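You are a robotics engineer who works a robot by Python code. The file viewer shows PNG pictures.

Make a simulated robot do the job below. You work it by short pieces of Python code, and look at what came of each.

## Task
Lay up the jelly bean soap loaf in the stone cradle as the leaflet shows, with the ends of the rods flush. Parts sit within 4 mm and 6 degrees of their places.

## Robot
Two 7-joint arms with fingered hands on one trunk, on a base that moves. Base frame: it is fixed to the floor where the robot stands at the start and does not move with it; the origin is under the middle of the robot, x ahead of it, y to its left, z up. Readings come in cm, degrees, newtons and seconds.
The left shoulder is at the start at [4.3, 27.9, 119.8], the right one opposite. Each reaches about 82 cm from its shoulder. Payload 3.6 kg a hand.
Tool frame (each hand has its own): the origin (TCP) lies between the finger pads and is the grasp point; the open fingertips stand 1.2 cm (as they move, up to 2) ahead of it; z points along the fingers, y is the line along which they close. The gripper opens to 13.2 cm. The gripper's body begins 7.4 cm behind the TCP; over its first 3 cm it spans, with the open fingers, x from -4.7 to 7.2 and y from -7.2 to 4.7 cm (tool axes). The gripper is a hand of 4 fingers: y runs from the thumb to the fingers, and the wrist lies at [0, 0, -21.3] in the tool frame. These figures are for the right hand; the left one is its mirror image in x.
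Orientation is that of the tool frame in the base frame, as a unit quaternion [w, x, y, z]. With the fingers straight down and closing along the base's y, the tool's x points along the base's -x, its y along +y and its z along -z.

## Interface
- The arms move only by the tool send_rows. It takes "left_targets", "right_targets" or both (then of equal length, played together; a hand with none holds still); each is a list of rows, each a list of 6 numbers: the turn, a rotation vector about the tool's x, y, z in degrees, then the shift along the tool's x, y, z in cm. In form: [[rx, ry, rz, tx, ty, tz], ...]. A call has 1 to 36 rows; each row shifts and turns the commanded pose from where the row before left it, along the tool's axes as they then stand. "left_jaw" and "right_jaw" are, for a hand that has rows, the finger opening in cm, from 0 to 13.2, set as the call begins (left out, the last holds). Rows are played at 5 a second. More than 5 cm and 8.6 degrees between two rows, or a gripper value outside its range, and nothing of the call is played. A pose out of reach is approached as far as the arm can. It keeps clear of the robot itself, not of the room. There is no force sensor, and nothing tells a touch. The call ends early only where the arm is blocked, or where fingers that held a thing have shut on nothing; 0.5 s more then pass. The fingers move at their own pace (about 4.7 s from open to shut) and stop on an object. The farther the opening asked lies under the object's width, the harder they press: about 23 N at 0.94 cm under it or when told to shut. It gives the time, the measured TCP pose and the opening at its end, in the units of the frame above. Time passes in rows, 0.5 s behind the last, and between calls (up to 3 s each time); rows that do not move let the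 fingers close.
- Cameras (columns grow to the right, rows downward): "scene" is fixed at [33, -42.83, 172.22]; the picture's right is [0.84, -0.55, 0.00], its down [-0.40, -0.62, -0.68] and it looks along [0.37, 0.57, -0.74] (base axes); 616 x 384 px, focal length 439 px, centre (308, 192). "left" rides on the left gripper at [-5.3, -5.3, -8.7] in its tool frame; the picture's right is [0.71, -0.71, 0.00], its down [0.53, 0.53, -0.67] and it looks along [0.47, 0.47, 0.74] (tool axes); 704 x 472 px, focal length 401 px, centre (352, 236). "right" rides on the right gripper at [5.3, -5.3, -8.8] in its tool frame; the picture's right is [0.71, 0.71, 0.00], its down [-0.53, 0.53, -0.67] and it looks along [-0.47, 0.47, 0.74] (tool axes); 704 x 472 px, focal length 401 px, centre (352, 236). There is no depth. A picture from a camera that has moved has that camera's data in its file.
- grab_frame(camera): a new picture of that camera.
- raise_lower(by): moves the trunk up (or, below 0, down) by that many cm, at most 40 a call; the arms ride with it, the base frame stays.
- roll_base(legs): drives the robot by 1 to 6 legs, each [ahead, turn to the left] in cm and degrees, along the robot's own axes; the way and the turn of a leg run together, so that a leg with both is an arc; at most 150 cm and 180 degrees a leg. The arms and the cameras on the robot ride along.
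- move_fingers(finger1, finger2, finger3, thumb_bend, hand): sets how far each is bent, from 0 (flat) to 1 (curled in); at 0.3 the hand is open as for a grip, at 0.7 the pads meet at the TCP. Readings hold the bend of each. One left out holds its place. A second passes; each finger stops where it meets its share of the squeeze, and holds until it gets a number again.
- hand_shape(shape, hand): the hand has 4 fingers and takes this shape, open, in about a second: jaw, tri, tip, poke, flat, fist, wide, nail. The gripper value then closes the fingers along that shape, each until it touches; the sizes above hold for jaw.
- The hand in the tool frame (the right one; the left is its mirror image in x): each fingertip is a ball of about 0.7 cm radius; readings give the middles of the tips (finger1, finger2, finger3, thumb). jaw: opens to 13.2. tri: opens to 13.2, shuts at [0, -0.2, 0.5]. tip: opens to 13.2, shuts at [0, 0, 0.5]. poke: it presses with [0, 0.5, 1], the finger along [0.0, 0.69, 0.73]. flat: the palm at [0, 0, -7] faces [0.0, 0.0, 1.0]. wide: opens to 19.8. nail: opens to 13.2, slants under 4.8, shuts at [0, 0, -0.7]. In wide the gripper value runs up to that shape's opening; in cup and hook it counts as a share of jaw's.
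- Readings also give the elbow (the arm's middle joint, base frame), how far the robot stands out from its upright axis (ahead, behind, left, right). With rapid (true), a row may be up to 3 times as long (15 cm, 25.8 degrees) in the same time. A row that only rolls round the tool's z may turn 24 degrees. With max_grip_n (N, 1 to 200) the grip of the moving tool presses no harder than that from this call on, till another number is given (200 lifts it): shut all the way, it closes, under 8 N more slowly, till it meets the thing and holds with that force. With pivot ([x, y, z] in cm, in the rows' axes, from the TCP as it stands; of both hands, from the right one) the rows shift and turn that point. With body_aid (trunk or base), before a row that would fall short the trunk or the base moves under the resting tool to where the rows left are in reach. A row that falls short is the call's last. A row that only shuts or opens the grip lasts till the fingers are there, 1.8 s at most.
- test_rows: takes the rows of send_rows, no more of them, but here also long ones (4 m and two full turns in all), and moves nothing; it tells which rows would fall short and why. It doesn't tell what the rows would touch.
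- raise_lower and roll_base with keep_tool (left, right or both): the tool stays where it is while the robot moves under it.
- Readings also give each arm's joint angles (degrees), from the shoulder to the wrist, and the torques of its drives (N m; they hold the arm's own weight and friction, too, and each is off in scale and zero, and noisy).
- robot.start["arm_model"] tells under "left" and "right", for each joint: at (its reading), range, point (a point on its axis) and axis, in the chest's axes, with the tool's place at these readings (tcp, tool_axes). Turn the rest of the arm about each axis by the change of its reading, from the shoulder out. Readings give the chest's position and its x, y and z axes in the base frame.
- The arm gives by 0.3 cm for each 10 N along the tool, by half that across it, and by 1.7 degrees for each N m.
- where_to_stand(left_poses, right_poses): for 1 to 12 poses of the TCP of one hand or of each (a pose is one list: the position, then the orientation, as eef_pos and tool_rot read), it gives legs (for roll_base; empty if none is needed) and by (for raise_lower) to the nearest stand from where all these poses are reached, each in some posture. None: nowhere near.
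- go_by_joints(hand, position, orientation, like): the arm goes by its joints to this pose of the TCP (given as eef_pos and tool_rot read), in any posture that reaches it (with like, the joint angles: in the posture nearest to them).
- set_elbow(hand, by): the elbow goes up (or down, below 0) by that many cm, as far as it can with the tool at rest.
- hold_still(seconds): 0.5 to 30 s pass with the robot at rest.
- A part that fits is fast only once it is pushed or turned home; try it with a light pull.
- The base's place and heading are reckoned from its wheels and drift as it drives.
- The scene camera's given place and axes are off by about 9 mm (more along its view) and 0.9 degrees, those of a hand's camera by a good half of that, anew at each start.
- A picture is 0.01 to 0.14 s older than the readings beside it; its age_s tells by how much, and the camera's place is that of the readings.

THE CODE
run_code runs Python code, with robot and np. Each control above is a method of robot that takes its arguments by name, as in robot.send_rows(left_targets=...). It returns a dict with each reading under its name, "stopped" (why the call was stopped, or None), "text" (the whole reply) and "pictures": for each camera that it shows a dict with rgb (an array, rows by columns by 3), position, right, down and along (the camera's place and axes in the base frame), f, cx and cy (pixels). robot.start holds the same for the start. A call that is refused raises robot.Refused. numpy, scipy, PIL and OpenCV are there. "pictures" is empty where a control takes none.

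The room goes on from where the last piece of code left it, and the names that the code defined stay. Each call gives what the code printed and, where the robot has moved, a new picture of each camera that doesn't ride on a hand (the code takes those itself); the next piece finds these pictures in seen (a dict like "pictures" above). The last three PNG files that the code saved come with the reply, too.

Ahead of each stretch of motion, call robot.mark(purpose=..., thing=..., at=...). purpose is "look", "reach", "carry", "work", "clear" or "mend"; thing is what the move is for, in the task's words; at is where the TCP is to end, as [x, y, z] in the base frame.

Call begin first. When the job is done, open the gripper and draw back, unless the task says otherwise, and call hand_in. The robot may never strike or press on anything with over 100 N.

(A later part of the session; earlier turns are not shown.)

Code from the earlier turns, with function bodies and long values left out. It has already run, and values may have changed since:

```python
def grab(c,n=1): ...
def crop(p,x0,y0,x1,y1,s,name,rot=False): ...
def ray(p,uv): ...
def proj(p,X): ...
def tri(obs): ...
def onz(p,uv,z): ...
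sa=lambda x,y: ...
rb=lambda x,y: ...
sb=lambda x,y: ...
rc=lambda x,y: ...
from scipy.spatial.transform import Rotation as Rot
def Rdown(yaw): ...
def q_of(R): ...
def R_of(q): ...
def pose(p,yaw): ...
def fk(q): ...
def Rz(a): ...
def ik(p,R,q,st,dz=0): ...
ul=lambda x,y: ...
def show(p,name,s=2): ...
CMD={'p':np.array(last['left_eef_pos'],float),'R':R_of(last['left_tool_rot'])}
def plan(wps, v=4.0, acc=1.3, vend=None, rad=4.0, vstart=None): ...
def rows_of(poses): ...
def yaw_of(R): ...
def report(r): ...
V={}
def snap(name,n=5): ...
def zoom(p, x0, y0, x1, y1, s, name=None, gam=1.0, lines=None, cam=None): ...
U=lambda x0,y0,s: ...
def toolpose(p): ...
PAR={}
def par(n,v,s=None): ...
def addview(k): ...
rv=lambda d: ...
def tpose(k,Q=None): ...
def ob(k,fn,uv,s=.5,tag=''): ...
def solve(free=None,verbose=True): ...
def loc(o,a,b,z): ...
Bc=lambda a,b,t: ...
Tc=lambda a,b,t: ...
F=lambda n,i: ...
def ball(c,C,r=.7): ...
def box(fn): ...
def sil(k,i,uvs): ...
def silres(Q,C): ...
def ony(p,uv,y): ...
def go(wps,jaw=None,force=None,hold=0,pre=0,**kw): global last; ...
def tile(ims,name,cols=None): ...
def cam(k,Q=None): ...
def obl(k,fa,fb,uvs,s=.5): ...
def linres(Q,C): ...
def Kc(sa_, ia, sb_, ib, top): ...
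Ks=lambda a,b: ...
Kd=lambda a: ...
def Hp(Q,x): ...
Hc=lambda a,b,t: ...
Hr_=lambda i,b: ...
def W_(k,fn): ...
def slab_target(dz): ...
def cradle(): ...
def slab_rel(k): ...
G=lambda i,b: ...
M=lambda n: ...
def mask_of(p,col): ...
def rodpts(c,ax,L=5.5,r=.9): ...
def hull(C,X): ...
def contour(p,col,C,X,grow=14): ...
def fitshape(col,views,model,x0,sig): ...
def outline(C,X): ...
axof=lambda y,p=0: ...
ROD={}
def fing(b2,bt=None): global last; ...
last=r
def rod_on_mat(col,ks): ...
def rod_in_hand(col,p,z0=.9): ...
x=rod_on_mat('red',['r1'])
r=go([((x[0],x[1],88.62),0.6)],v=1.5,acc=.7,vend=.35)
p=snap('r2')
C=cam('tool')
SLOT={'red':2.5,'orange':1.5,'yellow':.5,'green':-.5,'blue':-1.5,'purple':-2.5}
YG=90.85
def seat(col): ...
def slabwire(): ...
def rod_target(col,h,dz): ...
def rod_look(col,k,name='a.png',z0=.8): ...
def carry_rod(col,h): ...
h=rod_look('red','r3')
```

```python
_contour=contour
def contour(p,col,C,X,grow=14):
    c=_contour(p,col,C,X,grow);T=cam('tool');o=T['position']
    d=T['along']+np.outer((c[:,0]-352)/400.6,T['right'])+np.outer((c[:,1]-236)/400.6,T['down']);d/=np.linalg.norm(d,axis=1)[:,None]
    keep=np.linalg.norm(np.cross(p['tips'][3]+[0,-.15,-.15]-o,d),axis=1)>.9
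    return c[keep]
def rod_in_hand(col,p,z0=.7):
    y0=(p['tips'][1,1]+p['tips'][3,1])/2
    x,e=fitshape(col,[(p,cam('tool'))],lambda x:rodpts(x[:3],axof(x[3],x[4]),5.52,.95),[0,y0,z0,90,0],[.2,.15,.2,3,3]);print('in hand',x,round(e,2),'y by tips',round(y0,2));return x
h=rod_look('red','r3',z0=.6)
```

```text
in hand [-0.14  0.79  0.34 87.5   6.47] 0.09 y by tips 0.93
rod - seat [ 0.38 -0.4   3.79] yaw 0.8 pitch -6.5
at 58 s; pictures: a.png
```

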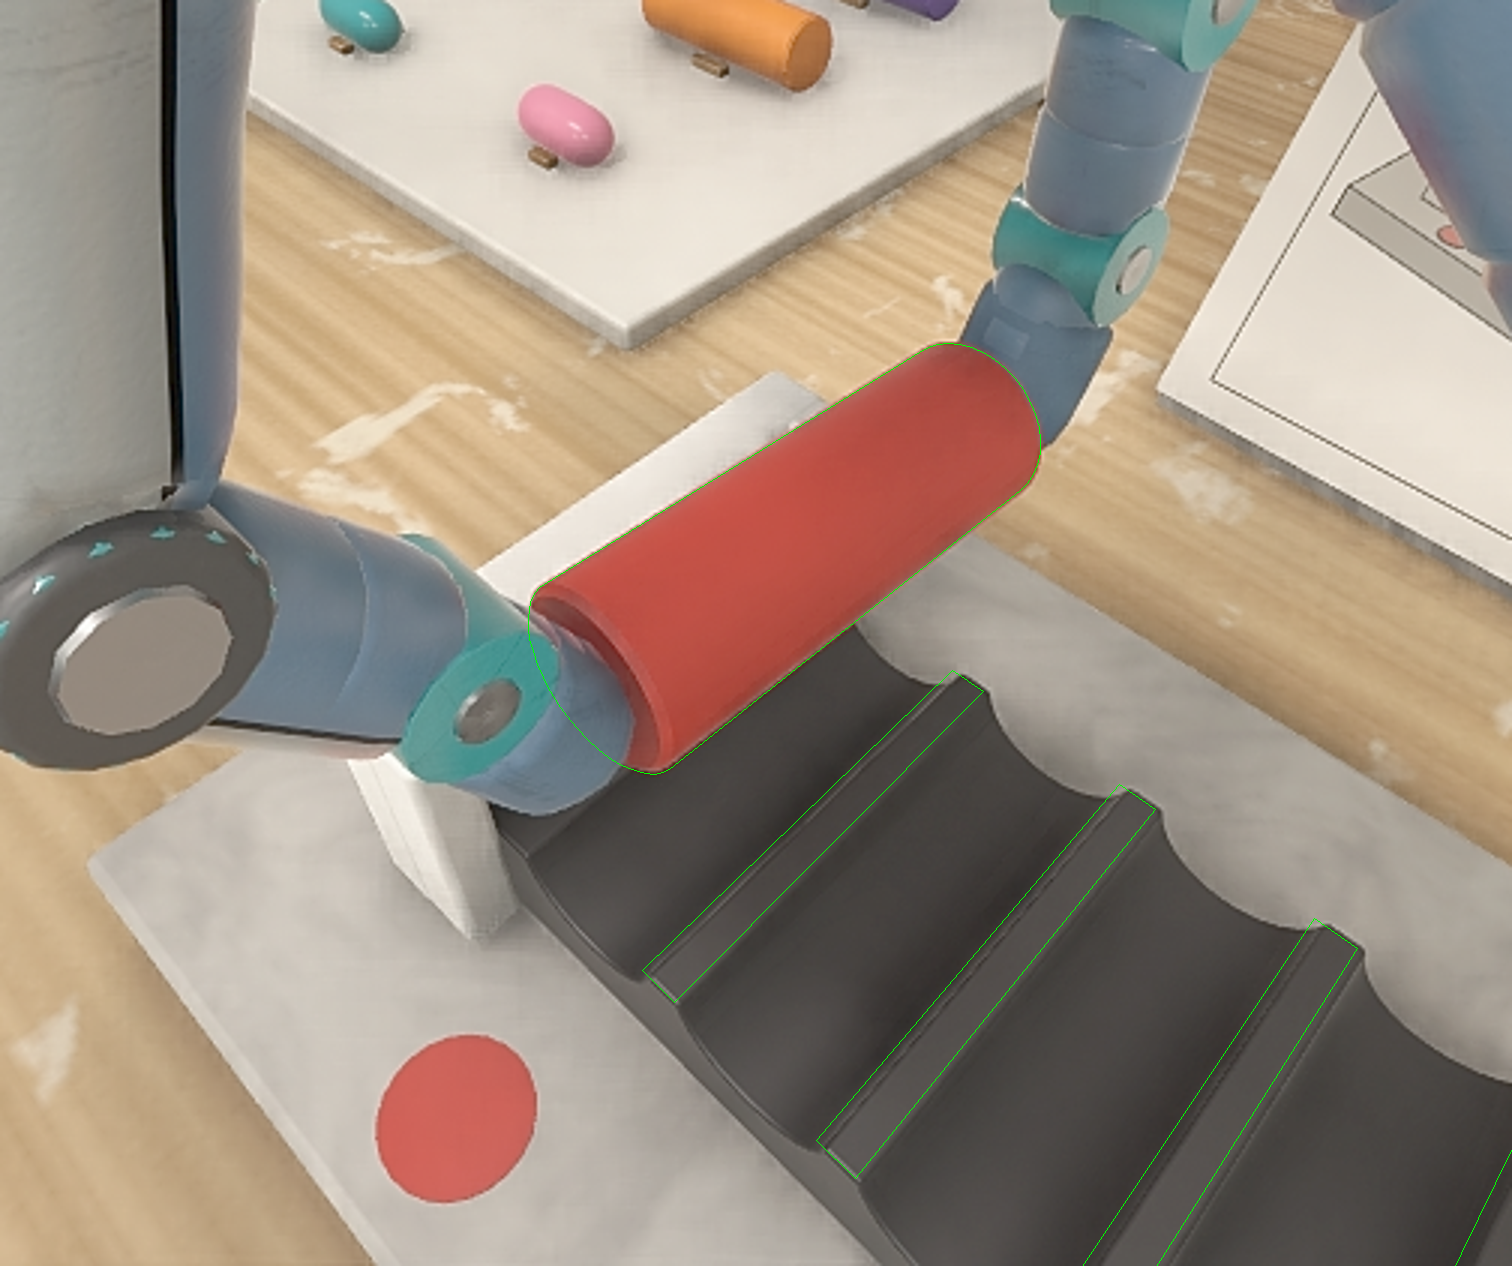

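```python
def rod_in_hand(col,p,z0=.7):
    y0=(p['tips'][1,1]+p['tips'][3,1])/2
    x,e=fitshape(col,[(p,cam('tool'))],lambda x:rodpts(x[:3],axof(x[3],x[4]),5.5+2*x[5],.95+x[5]),[0,y0,z0,90,0,0],[.15,.04,.2,3,3,.04]);print('in hand',x,round(e,2),'y by tips',round(y0,2));return x
def rod_target(col,h,dz):
    a=Rdown(0)@axof(h[3]);yaw=YG-90-np.degrees(np.arctan2(a[1],a[0]));R=Rdown(yaw)
    if len(h)>4:
        a=R@axof(h[3],h[4]);R=Rot.from_rotvec(np.cross(a,axof(YG-90))).as_matrix()@R
    return seat(col)+[0,0,dz]-R@h[:3],R
h=rod_look('red','r3',z0=.6)
def set_rod(col,h,k,dz):
    pt,R=rod_target(col,h,dz);off=tpose(k)[0]-V[k]['cp'];off[2]*=.5;print('off',off)
    go([(pt-off+[0,0,1.5],R),(pt-off,R)],v=.9,acc=.5,vend=.2,rad=.7)
set_rod('red',h,'r3',.08)
h=rod_look('red','r4',z0=.6)
```

```text
in hand [ 0.01  0.93  0.58 88.31  5.2   0.03] 0.08 y by tips 0.93
rod - seat [ 0.53 -0.25  3.56] yaw -0.0 pitch -5.2
off [-0.04 -0.23 -0.04]
t 59.8 pos [57.03  7.9  90.88] yaw -90.9 err [ 0.05 -0.09  0.11] [ 0.13  0.25 -0.05] grip 9.32 stop None
   q [57.2, 58.5, -60.0, 117.1, -107.2, 93.2, -56.8] tips [[-10.43, 0.02, -1.82], [0.04, 4.34, 0.7], [10.38, -0.07, -1.75], [-0.05, -2.32, 0.4]] elbow [69.08, 33.21, 113.02]
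   tq [11.08, 5.14, 4.65, 1.08, 0.0, 0.24, -0.12]
in hand [ 0.04  1.01  0.64 88.87  5.24  0.04] 0.09 y by tips 1.01
rod - seat [0.11 0.13 0.15] yaw -0.6 pitch -0.3
at 60 s; pictures: scene, a.png
```

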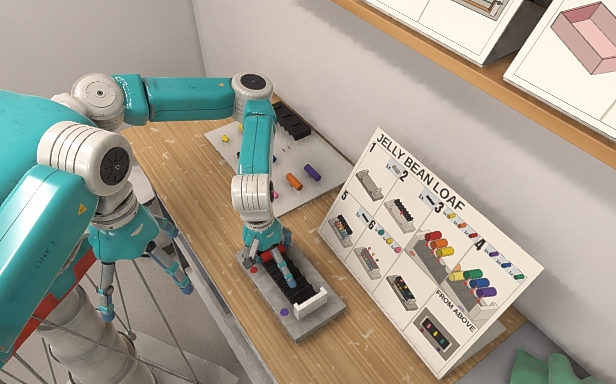

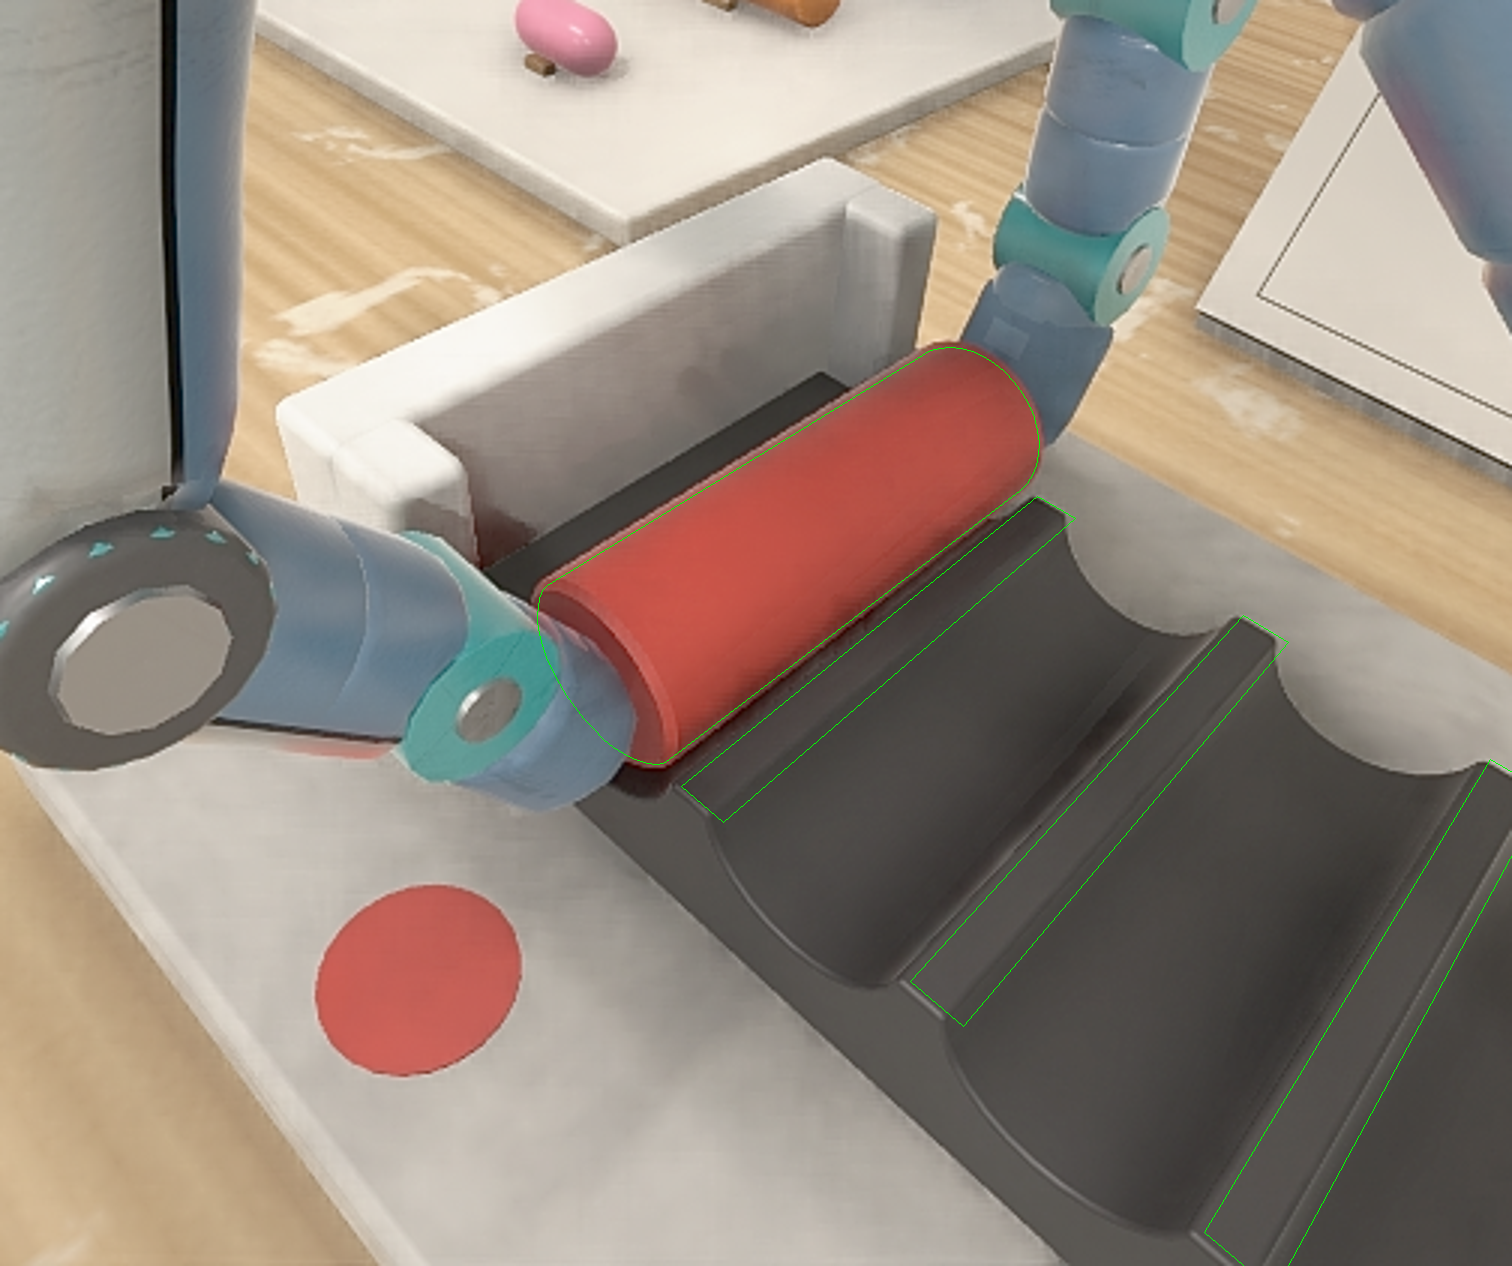

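```python
go([(CMD['p']+[-.04,-.1,-.12],CMD['R'])],v=.2,acc=.3)
robot.mark(purpose='clear',thing='red rod',at=[57,8,97])
fing(.44,.475)
def rod_seated(cols,k,name='a.png',new=True):
    if new: snap(k);addview(k)
    p=V[k];C=cam(k);ls=[]
    for col in cols:
        x,e=fitshape(col,[(p,C)],lambda x:rodpts(seat(col)+x[:3],axof(YG-90+x[3]),5.5+2*x[4],.95+x[4]),[0,0,0,0,.03],[.5,.08,.04,1,.03]);print(col,'off seat',x,round(e,2))
        ls.append(outline(C,rodpts(seat(col)+x[:3],axof(YG-90+x[3]),5.5,.95)))
    zoom(p,100,50,604,472,3,name,.65,ls+slabwire(),C)
rod_seated(['red'],'r5')
```

```text
t 60.5 pos [56.99  7.74 90.72] yaw -90.9 err [ 0.05 -0.15  0.07] [ 0.13  0.25 -0.05] grip 9.31 stop None
   q [57.2, 58.3, -60.1, 117.0, -107.4, 93.2, -56.7] tips [[-10.43, 0.02, -1.82], [0.04, 4.34, 0.7], [10.38, -0.07, -1.75], [-0.05, -2.32, 0.4]] elbow [68.91, 33.16, 112.5]
   tq [10.79, 4.26, 4.3, 1.2, -0.02, 0.17, -0.03]
t 61.7 pos [57.08  7.72 90.65] yaw -90.9 err [ 0.14 -0.17 -0.  ] [ 0.13  0.09 -0.05] grip 10.03 stop None
   q [57.1, 58.2, -60.2, 116.8, -107.6, 93.1, -56.8] tips [[-10.43, 0.02, -1.82], [-0.01, 4.97, 0.65], [10.38, -0.07, -1.75], [0.01, -4.42, 0.52]] elbow [68.91, 33.16, 112.5]
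   bend [0.0, 0.44, 0.0, 0.47] tq [12.06, 5.06, 5.49, 1.24, -0.03, 0.02, -0.03]
red off seat [ 0.12  0.02  0.02 -0.4   0.04] 0.09
at 62 s; pictures: scene, a.png
```

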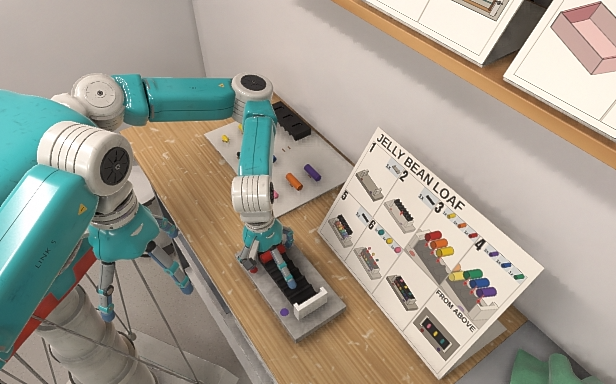

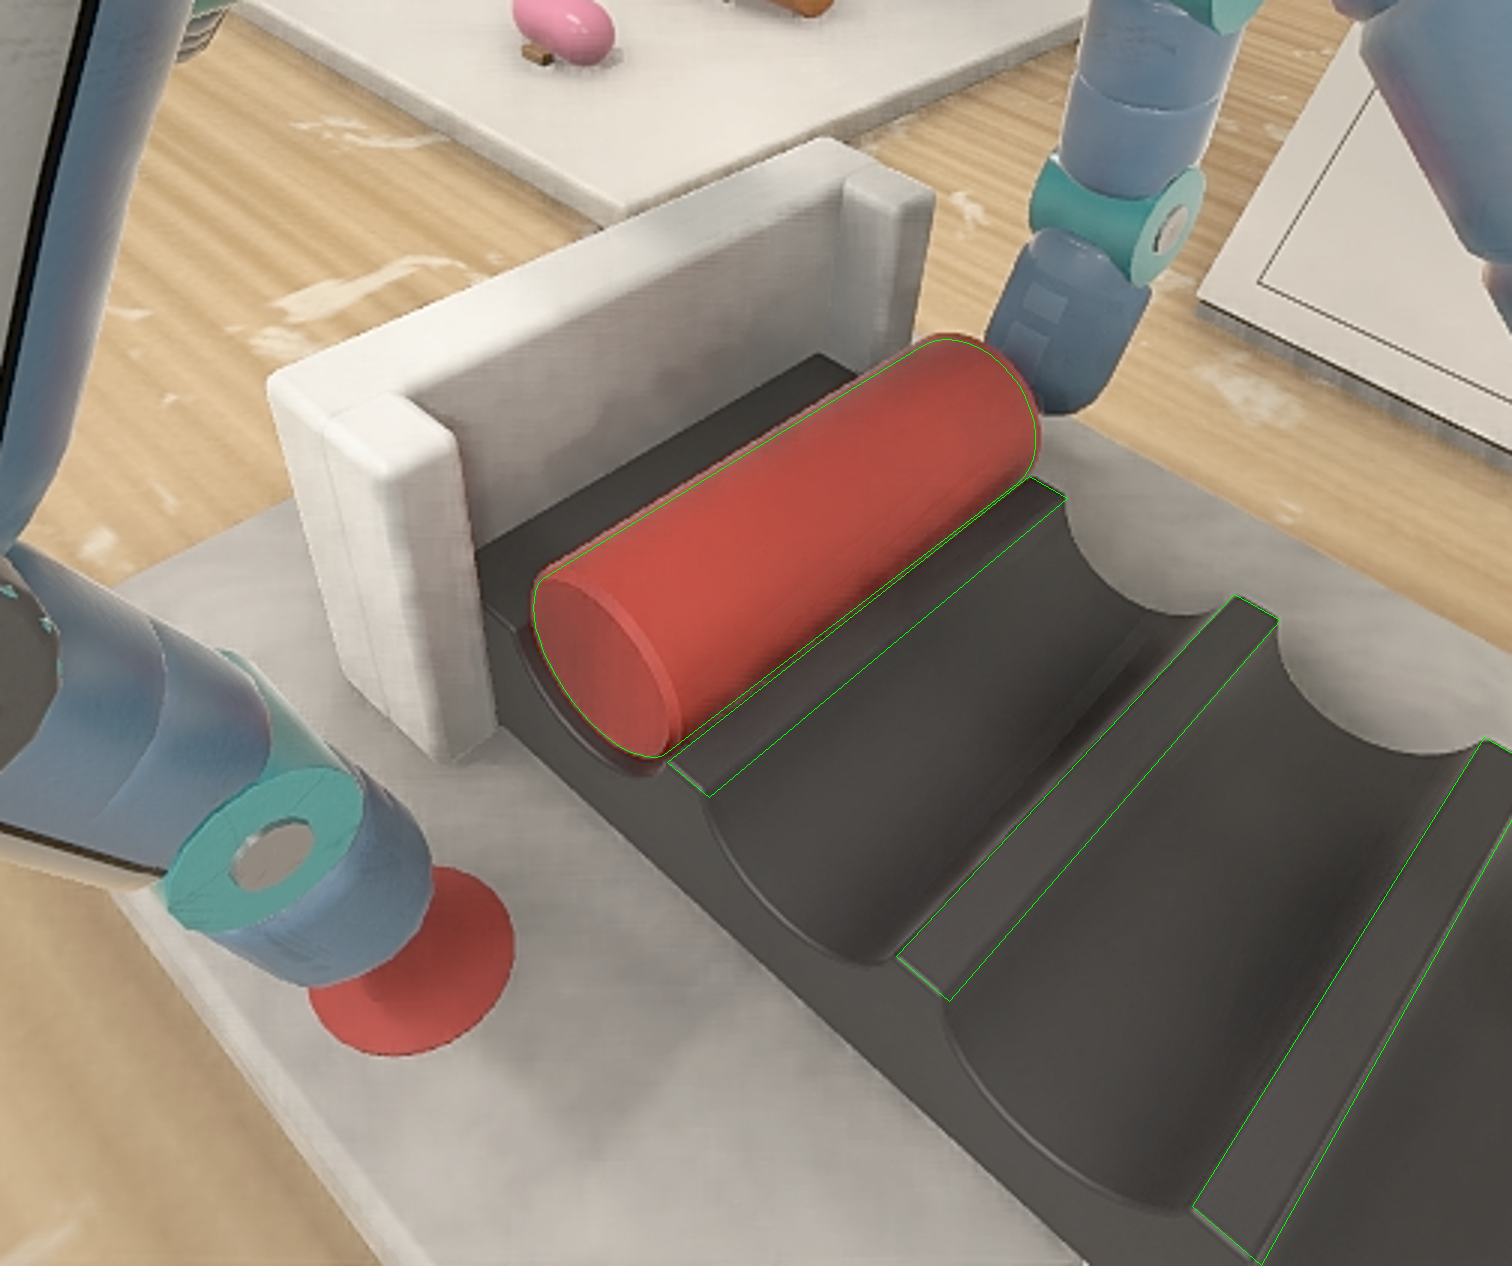

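```python
def reach_rod(col):
    x=ROD[col];p0=CMD['p'].copy()
    robot.mark(purpose='reach',thing=col+' rod',at=[float(x[0]),float(x[1]),88.7])
    go([(np.r_[p0[:2],98],CMD['R']),((64,22,98),-55),((x[0]-.3,x[1]-.3,97),0.6),((x[0],x[1],91.8),0.6)],v=4.3,acc=1.2,vstart=.7,vend=.7,rad=5)
    k=col+'1';p=snap(k);addview(k);x=rod_on_mat(col,[k]);C=cam(k)
    zoom(p,0,0,704,472,1,'b.png',.8,[outline(C,rodpts(x[:3],axof(x[3]),5.5,.95))],C);return x
def grip_rod(col,x,z=88.72):
    k=col+'1';off=(tpose(k)[0]-V[k]['cp'])*.5+[.04,-.04,0]
    go([((x[0]-off[0],x[1]-off[1],z),0.6)],v=1.3,acc=.7,vend=.35)
    fing(.6,.545)
    k=col+'2';p=snap(k);addview(k);h=rod_in_hand(col,p,.85);C=cam('tool');zoom(p,0,0,704,472,1,'c.png',.8,[outline(C,rodpts(h[:3],axof(h[3],h[4]),5.5,.95))],C)
    w=p['tips'][1,1]-p['tips'][3,1];assert 6.3<w<6.95,w
    return h
x=reach_rod('orange');assert np.abs(x[:2]-ROD['orange'][:2]).max()<.4
h=grip_rod('orange',x)
```

```text
t 66.0 pos [75.59 25.82 91.74] yaw 0.9 err [ 0.05 -0.05 -0.06] [ 0.23 -0.23  0.32] grip 10.04 stop None
   q [35.9, 97.2, -51.4, 108.7, -87.2, 70.4, -9.6] tips [[-10.43, 0.02, -1.82], [-0.01, 4.97, 0.65], [10.38, -0.07, -1.75], [0.02, -4.52, 0.44]] elbow [67.57, 51.87, 123.14]
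   tq [6.86, 9.02, 5.32, -0.29, -0.08, -0.03, -0.01]
orange [75.49 25.96 87.81 90.75] 0.11
t 67.7 pos [75.43 25.94 88.87] yaw 0.8 err [-0.01 -0.12  0.15] [ 0.23 -0.23  0.2 ] grip 10.04 stop None
   q [33.6, 94.8, -52.9, 107.6, -90.3, 67.4, -9.1] tips [[-10.43, 0.02, -1.82], [-0.01, 4.97, 0.65], [10.38, -0.07, -1.75], [0.02, -4.52, 0.44]] elbow [67.69, 51.54, 121.36]
   tq [6.55, 9.31, 4.68, -0.44, 0.03, -0.09, -0.08]
t 69.0 pos [75.59 26.04 88.76] yaw 0.8 err [ 0.15 -0.02  0.04] [ 0.23 -0.23  0.2 ] grip 9.66 stop None
   q [33.5, 94.8, -52.9, 107.5, -90.2, 67.4, -9.3] tips [[-10.43, 0.02, -1.82], [0.01, 3.75, 0.66], [10.38, -0.07, -1.75], [-0.01, -3.34, 0.42]] elbow [67.69, 51.54, 121.36]
   bend [0.0, 0.52, 0.0, 0.54] tq [7.24, 9.94, 5.11, -0.31, 0.0, 0.0, -0.07]
in hand [ 0.05  0.21  0.91 88.87  2.23 -0.02] 0.09 y by tips 0.21
Traceback (most recent call last):
  File "code38", line 16, in <module>
    h=grip_rod('orange',x)
  File "code38", line 13, in grip_rod
    w=p['tips'][1,1]-p['tips'][3,1];assert 6.3<w<6.95,w
                                           ^^^^^^^^^^
AssertionError: 7.09
at 69 s; pictures: scene, b.png, c.png
```

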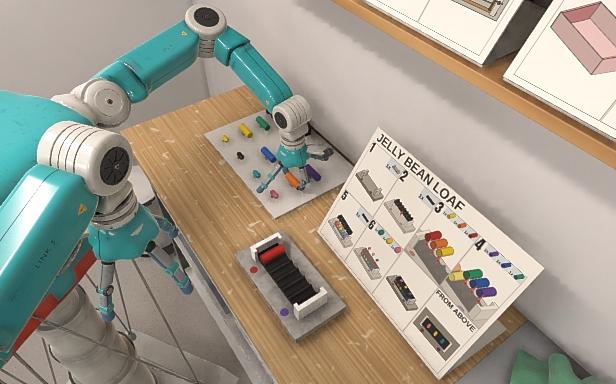

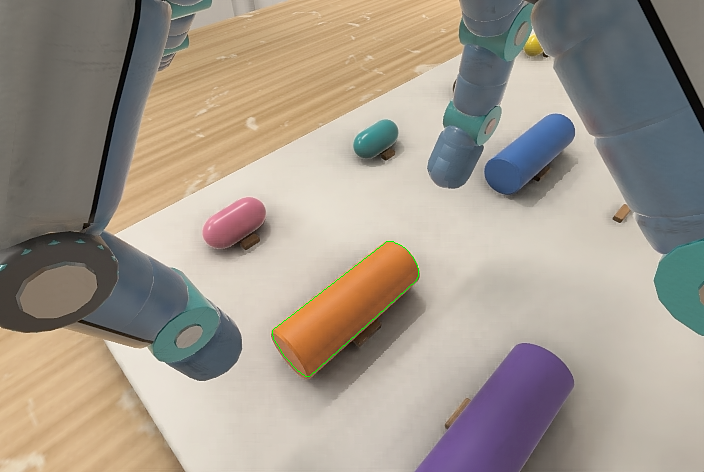

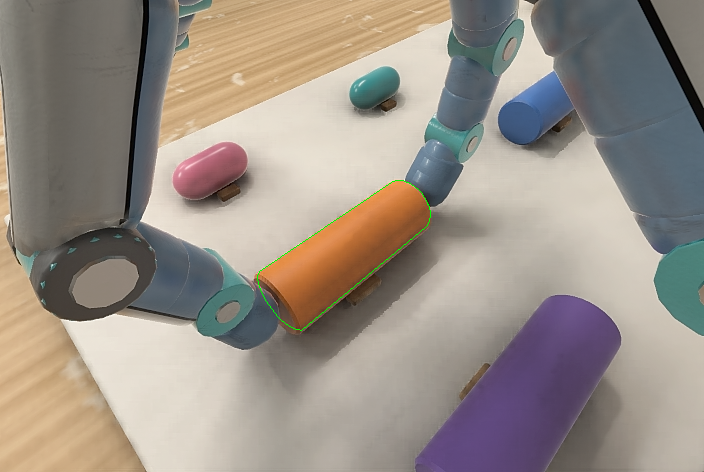

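```python
def wait(s=.5):
    global last
    last=robot.hold_still(seconds=s);report(last);print('   bend',last['left_bend'])
wait(.6)
p=snap('orange2');addview('orange2');h=rod_in_hand('orange',p,.85)
```

```text
t 69.6 pos [75.59 26.04 88.76] yaw 0.8 err [ 0.15 -0.02  0.04] [ 0.23 -0.23  0.2 ] grip 9.67 stop None
   q [33.5, 94.8, -52.9, 107.5, -90.2, 67.4, -9.3] tips [[-10.43, 0.02, -1.82], [-0.01, 3.34, 0.68], [10.38, -0.07, -1.75], [-0.04, -3.43, 0.51]] elbow [67.69, 51.54, 121.36]
   bend [0.0, 0.53, 0.0, 0.54]
in hand [-0.04 -0.02  0.77 89.04  2.05 -0.04] 0.09 y by tips -0.05
at 70 s; pictures: scene
```

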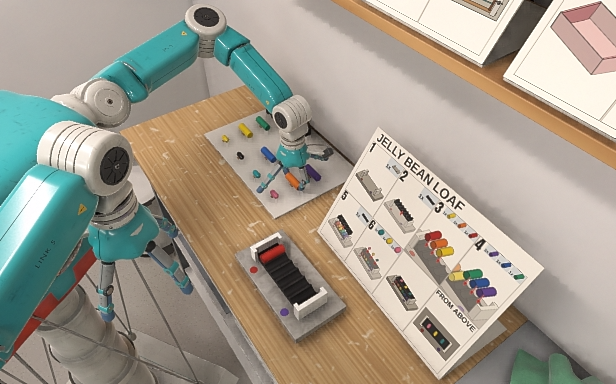

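```python
def carry_rod(col,h,pre=1):
    pt,R=rod_target(col,h,3.4);pt=pt-[.05,-.12,0];p0=CMD['p'].copy()
    robot.mark(purpose='carry',thing=col+' rod',at=[float(v) for v in pt-[0,0,3.4]])
    go([(np.r_[p0[:2],96],CMD['R']),((64,22,98),-55),(np.r_[pt[:2],98],R),(pt,R)],v=4,acc=1,vstart=.5,vend=.6,rad=5,pre=pre)
carry_rod('orange',h)
h=rod_look('orange','orange3',z0=.85)
```

```text
t 74.6 pos [57.92  5.36 94.35] yaw -90.0 err [ 0.03 -0.06  0.03] [ 0.05 -0.14  0.12] grip 9.66 stop None
   q [61.5, 57.7, -57.1, 111.1, -100.8, 94.8, -60.4] tips [[-10.43, 0.02, -1.82], [-0.01, 3.41, 0.66], [10.38, -0.07, -1.75], [-0.02, -3.29, 0.56]] elbow [68.93, 31.6, 114.54]
   tq [12.28, 4.3, 5.27, 1.28, -0.11, -0.05, 0.02]
in hand [ 0.04  0.05  1.01 89.64  1.55  0.02] 0.07 y by tips 0.06
rod - seat [0.08 0.1  3.19] yaw -0.5 pitch 0.7
at 75 s; pictures: scene, a.png
```

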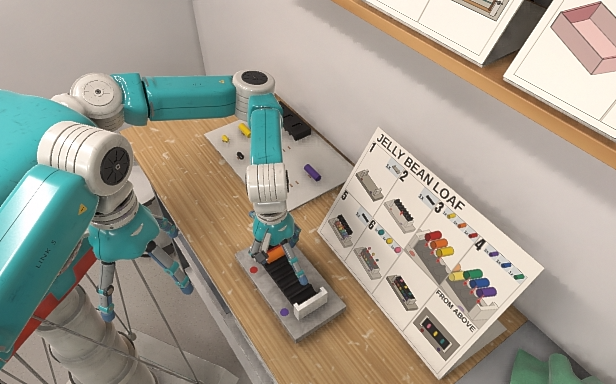

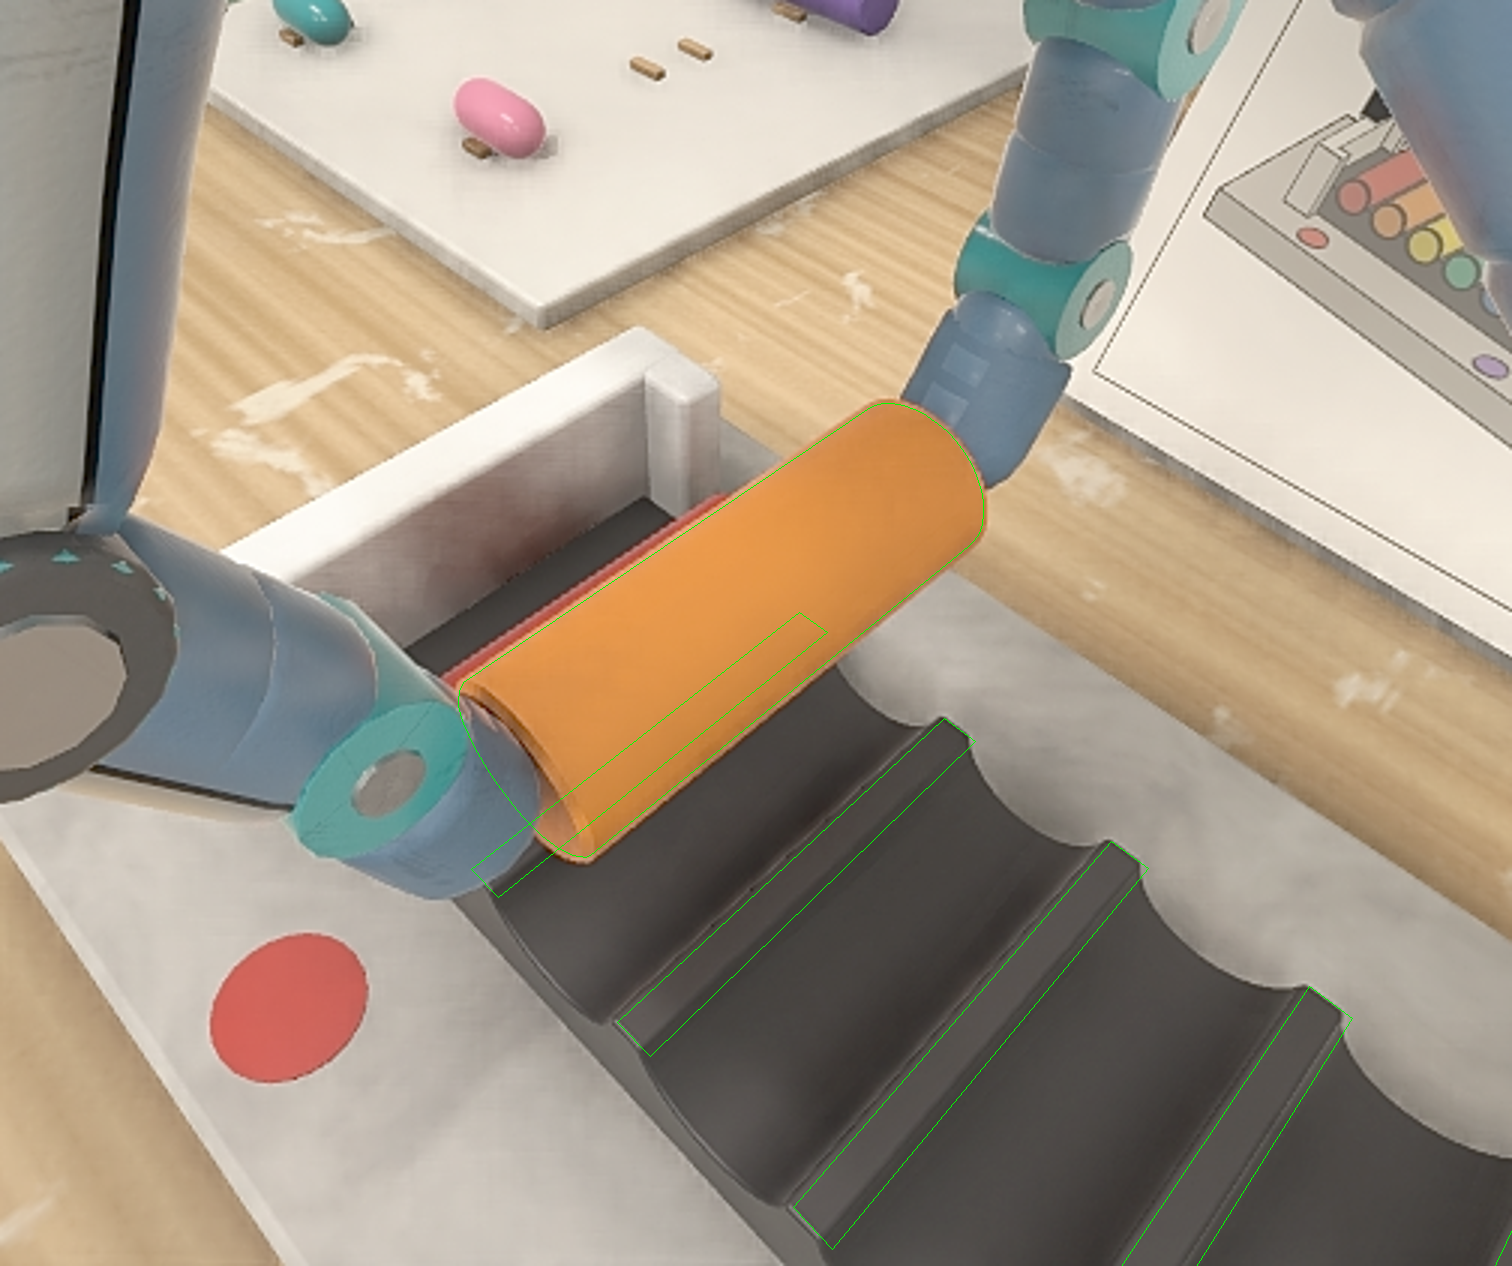

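```python
def finish_rod(col,h,dz=.03):
    set_rod(col,h,col+'3',dz)
    h=rod_look(col,col+'4','b.png',z0=h[2]);t,R=tpose(col+'4');e=t+R@h[:3]-seat(col)
    if abs(e[0])<.16 and abs(e[1])<.2 and e[2]<dz+.2:
        robot.mark(purpose='clear',thing=col+' rod',at=[float(t[0]),float(t[1]),97.])
        fing(.485,.485);rod_seated([c for c in SLOT if 0<=SLOT[c]-SLOT[col]<=1][-1:],col+'5');return True
    print('not released');return False
finish_rod('orange',h)
import os;os.remove('b.png')
```

```text
off [ 0.05 -0.1   0.01]
t 76.3 pos [57.86  5.22 91.24] yaw -89.5 err [ 0.03 -0.1   0.06] [-0.1   0.17 -0.  ] grip 9.66 stop None
   q [58.7, 56.3, -58.8, 109.4, -103.7, 91.7, -61.0] tips [[-10.43, 0.02, -1.82], [-0.01, 3.41, 0.66], [10.38, -0.07, -1.75], [-0.02, -3.29, 0.56]] elbow [68.52, 31.83, 112.93]
   tq [12.14, 4.52, 5.33, 1.01, -0.04, -0.03, -0.08]
in hand [ 0.07  0.06  0.95 89.38  2.23  0.01] 0.08 y by tips 0.06
rod - seat [-0.04  0.06  0.18] yaw 0.2 pitch -0.8
t 77.4 pos [57.87  5.22 91.23] yaw -89.5 err [ 0.04 -0.1   0.05] [-0.1   0.17 -0.  ] grip 10.04 stop None
   q [58.7, 56.3, -58.8, 109.4, -103.8, 91.7, -61.0] tips [[-10.43, 0.02, -1.82], [-0.03, 4.18, 0.61], [10.38, -0.07, -1.75], [0.0, -4.4, 0.55]] elbow [68.52, 31.83, 112.93]
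   bend [0.0, 0.49, 0.0, 0.48] tq [12.33, 4.76, 5.43, 1.14, -0.01, -0.01, -0.04]
orange off seat [-0.02  0.16  0.03 -0.13  0.02] 0.07
at 77 s; pictures: scene, a.png
```

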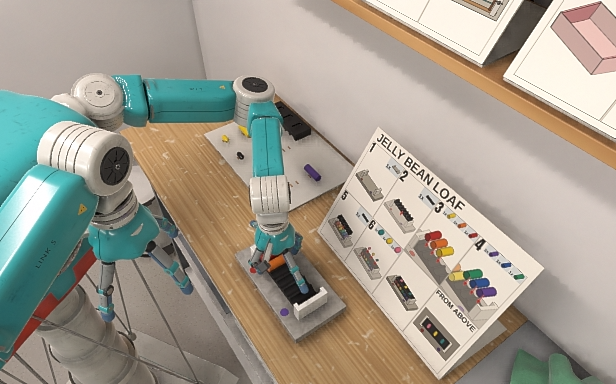

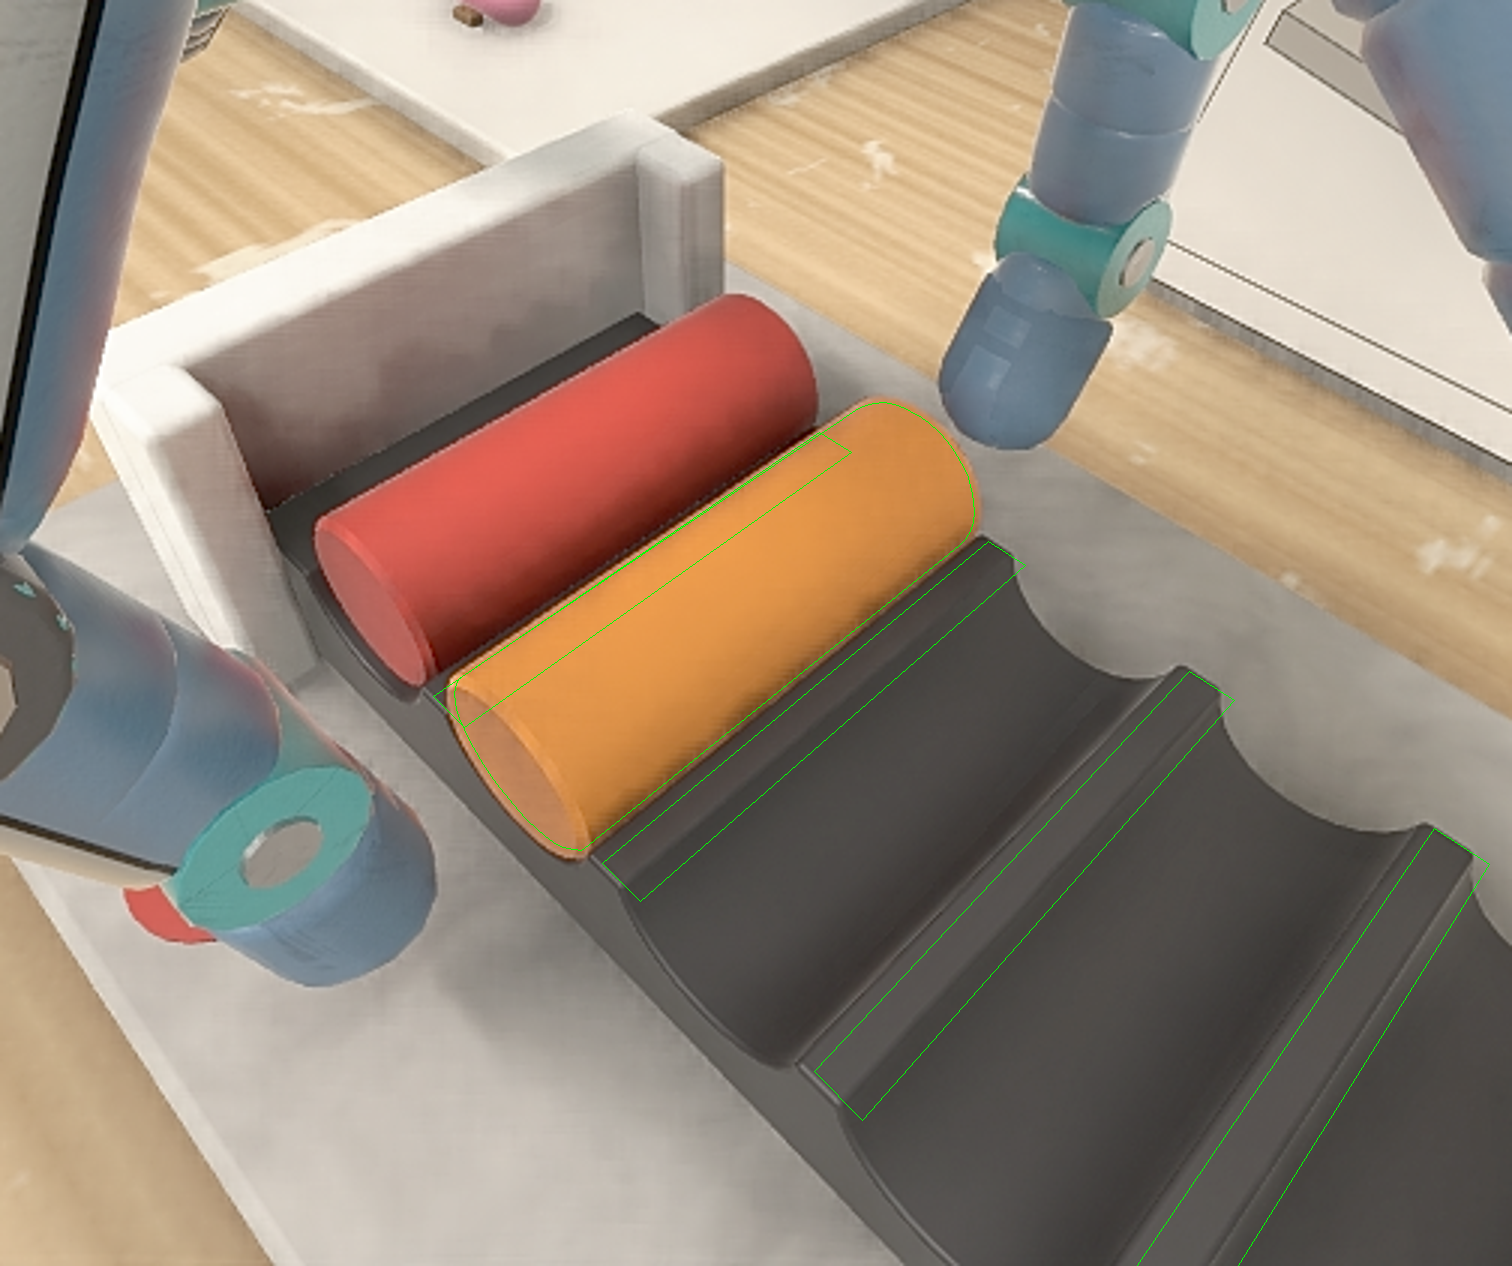

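```python
def grip_rod(col,x,z=88.72):
    k=col+'1';off=(tpose(k)[0]-V[k]['cp'])*.5+[.04,-.04,0]
    go([((x[0]-off[0],x[1]-off[1],z),0.6)],v=1.3,acc=.7,vend=.35)
    fing(.6,.545)
    t=np.array(last['left_fingertips'])
    if t[1,1]-t[3,1]>6.85: wait(.5)
    k=col+'2';p=snap(k);addview(k);h=rod_in_hand(col,p,.95);C=cam('tool');zoom(p,0,0,704,472,1,'c.png',.8,[outline(C,rodpts(h[:3],axof(h[3],h[4]),5.5,.95))],C)
    w=p['tips'][1,1]-p['tips'][3,1];assert 6.3<w<6.95,w
    return h
HN=np.array([.05,.06,.98,89.5,1.8])
x=reach_rod('yellow');assert np.abs(x[:2]-ROD['yellow'][:2]).max()<.4 and not last['stopped']
h=grip_rod('yellow',x,88.78)
carry_rod('yellow',HN)
h=rod_look('yellow','yellow3',z0=1.)
```

```text
t 81.7 pos [75.29 51.6  91.8 ] yaw 0.7 err [ 0.07 -0.22  0.  ] [ 0.12 -0.23  0.09] grip 10.04 stop None
   q [29.6, 130.2, -87.5, 111.8, -56.8, 35.3, -60.2] tips [[-10.43, 0.02, -1.82], [-0.06, 4.38, 0.51], [10.38, -0.07, -1.75], [0.0, -4.4, 0.55]] elbow [58.17, 58.04, 135.98]
   tq [0.66, 10.67, 2.62, -1.19, 0.0, -0.08, 0.04]
yellow [75.2  51.89 87.83 90.65] 0.1
t 83.2 pos [75.16 51.86 88.64] yaw 0.7 err [ 0.03 -0.16 -0.14] [ 0.12 -0.23  0.09] grip 10.04 stop None
   q [27.7, 125.9, -89.1, 110.5, -58.6, 30.9, -58.9] tips [[-10.43, 0.02, -1.82], [-0.06, 4.38, 0.51], [10.38, -0.07, -1.75], [0.0, -4.4, 0.55]] elbow [59.74, 57.74, 133.99]
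   tq [1.2, 10.46, 2.37, -1.97, -0.07, -0.01, 0.02]
t 84.5 pos [75.16 51.87 88.66] yaw 0.7 err [ 0.03 -0.15 -0.12] [ 0.12 -0.23  0.09] grip 9.67 stop None
   q [27.7, 126.0, -89.1, 110.5, -58.6, 30.9, -58.9] tips [[-10.43, 0.02, -1.82], [-0.05, 3.4, 0.63], [10.38, -0.07, -1.75], [-0.05, -3.34, 0.58]] elbow [59.85, 57.92, 133.97]
   bend [0.0, 0.53, 0.0, 0.54] tq [1.28, 11.03, 2.27, -1.63, 0.04, -0.01, -0.01]
in hand [-0.05  0.04  0.89 89.48  0.98  0.01] 0.07 y by tips 0.03
t 89.8 pos [57.97  2.58 94.62] yaw -89.4 err [ 0.12 -0.25  0.08] [0.14 0.02 0.3 ] grip 9.58 stop None
   q [63.7, 53.4, -56.8, 104.9, -100.9, 96.2, -61.6] tips [[-10.43, 0.02, -1.82], [0.03, 3.37, 0.73], [10.38, -0.07, -1.75], [0.02, -3.14, 0.52]] elbow [68.19, 29.44, 113.68]
   tq [13.22, 4.62, 5.8, 1.18, 0.08, 0.0, 0.05]
in hand [-0.04  0.13  0.93 89.67  2.44  0.03] 0.08 y by tips 0.12
rod - seat [ 0.09 -0.22  3.51] yaw 0.1 pitch -0.6
at 90 s; pictures: scene, b.png, c.png, a.png
```

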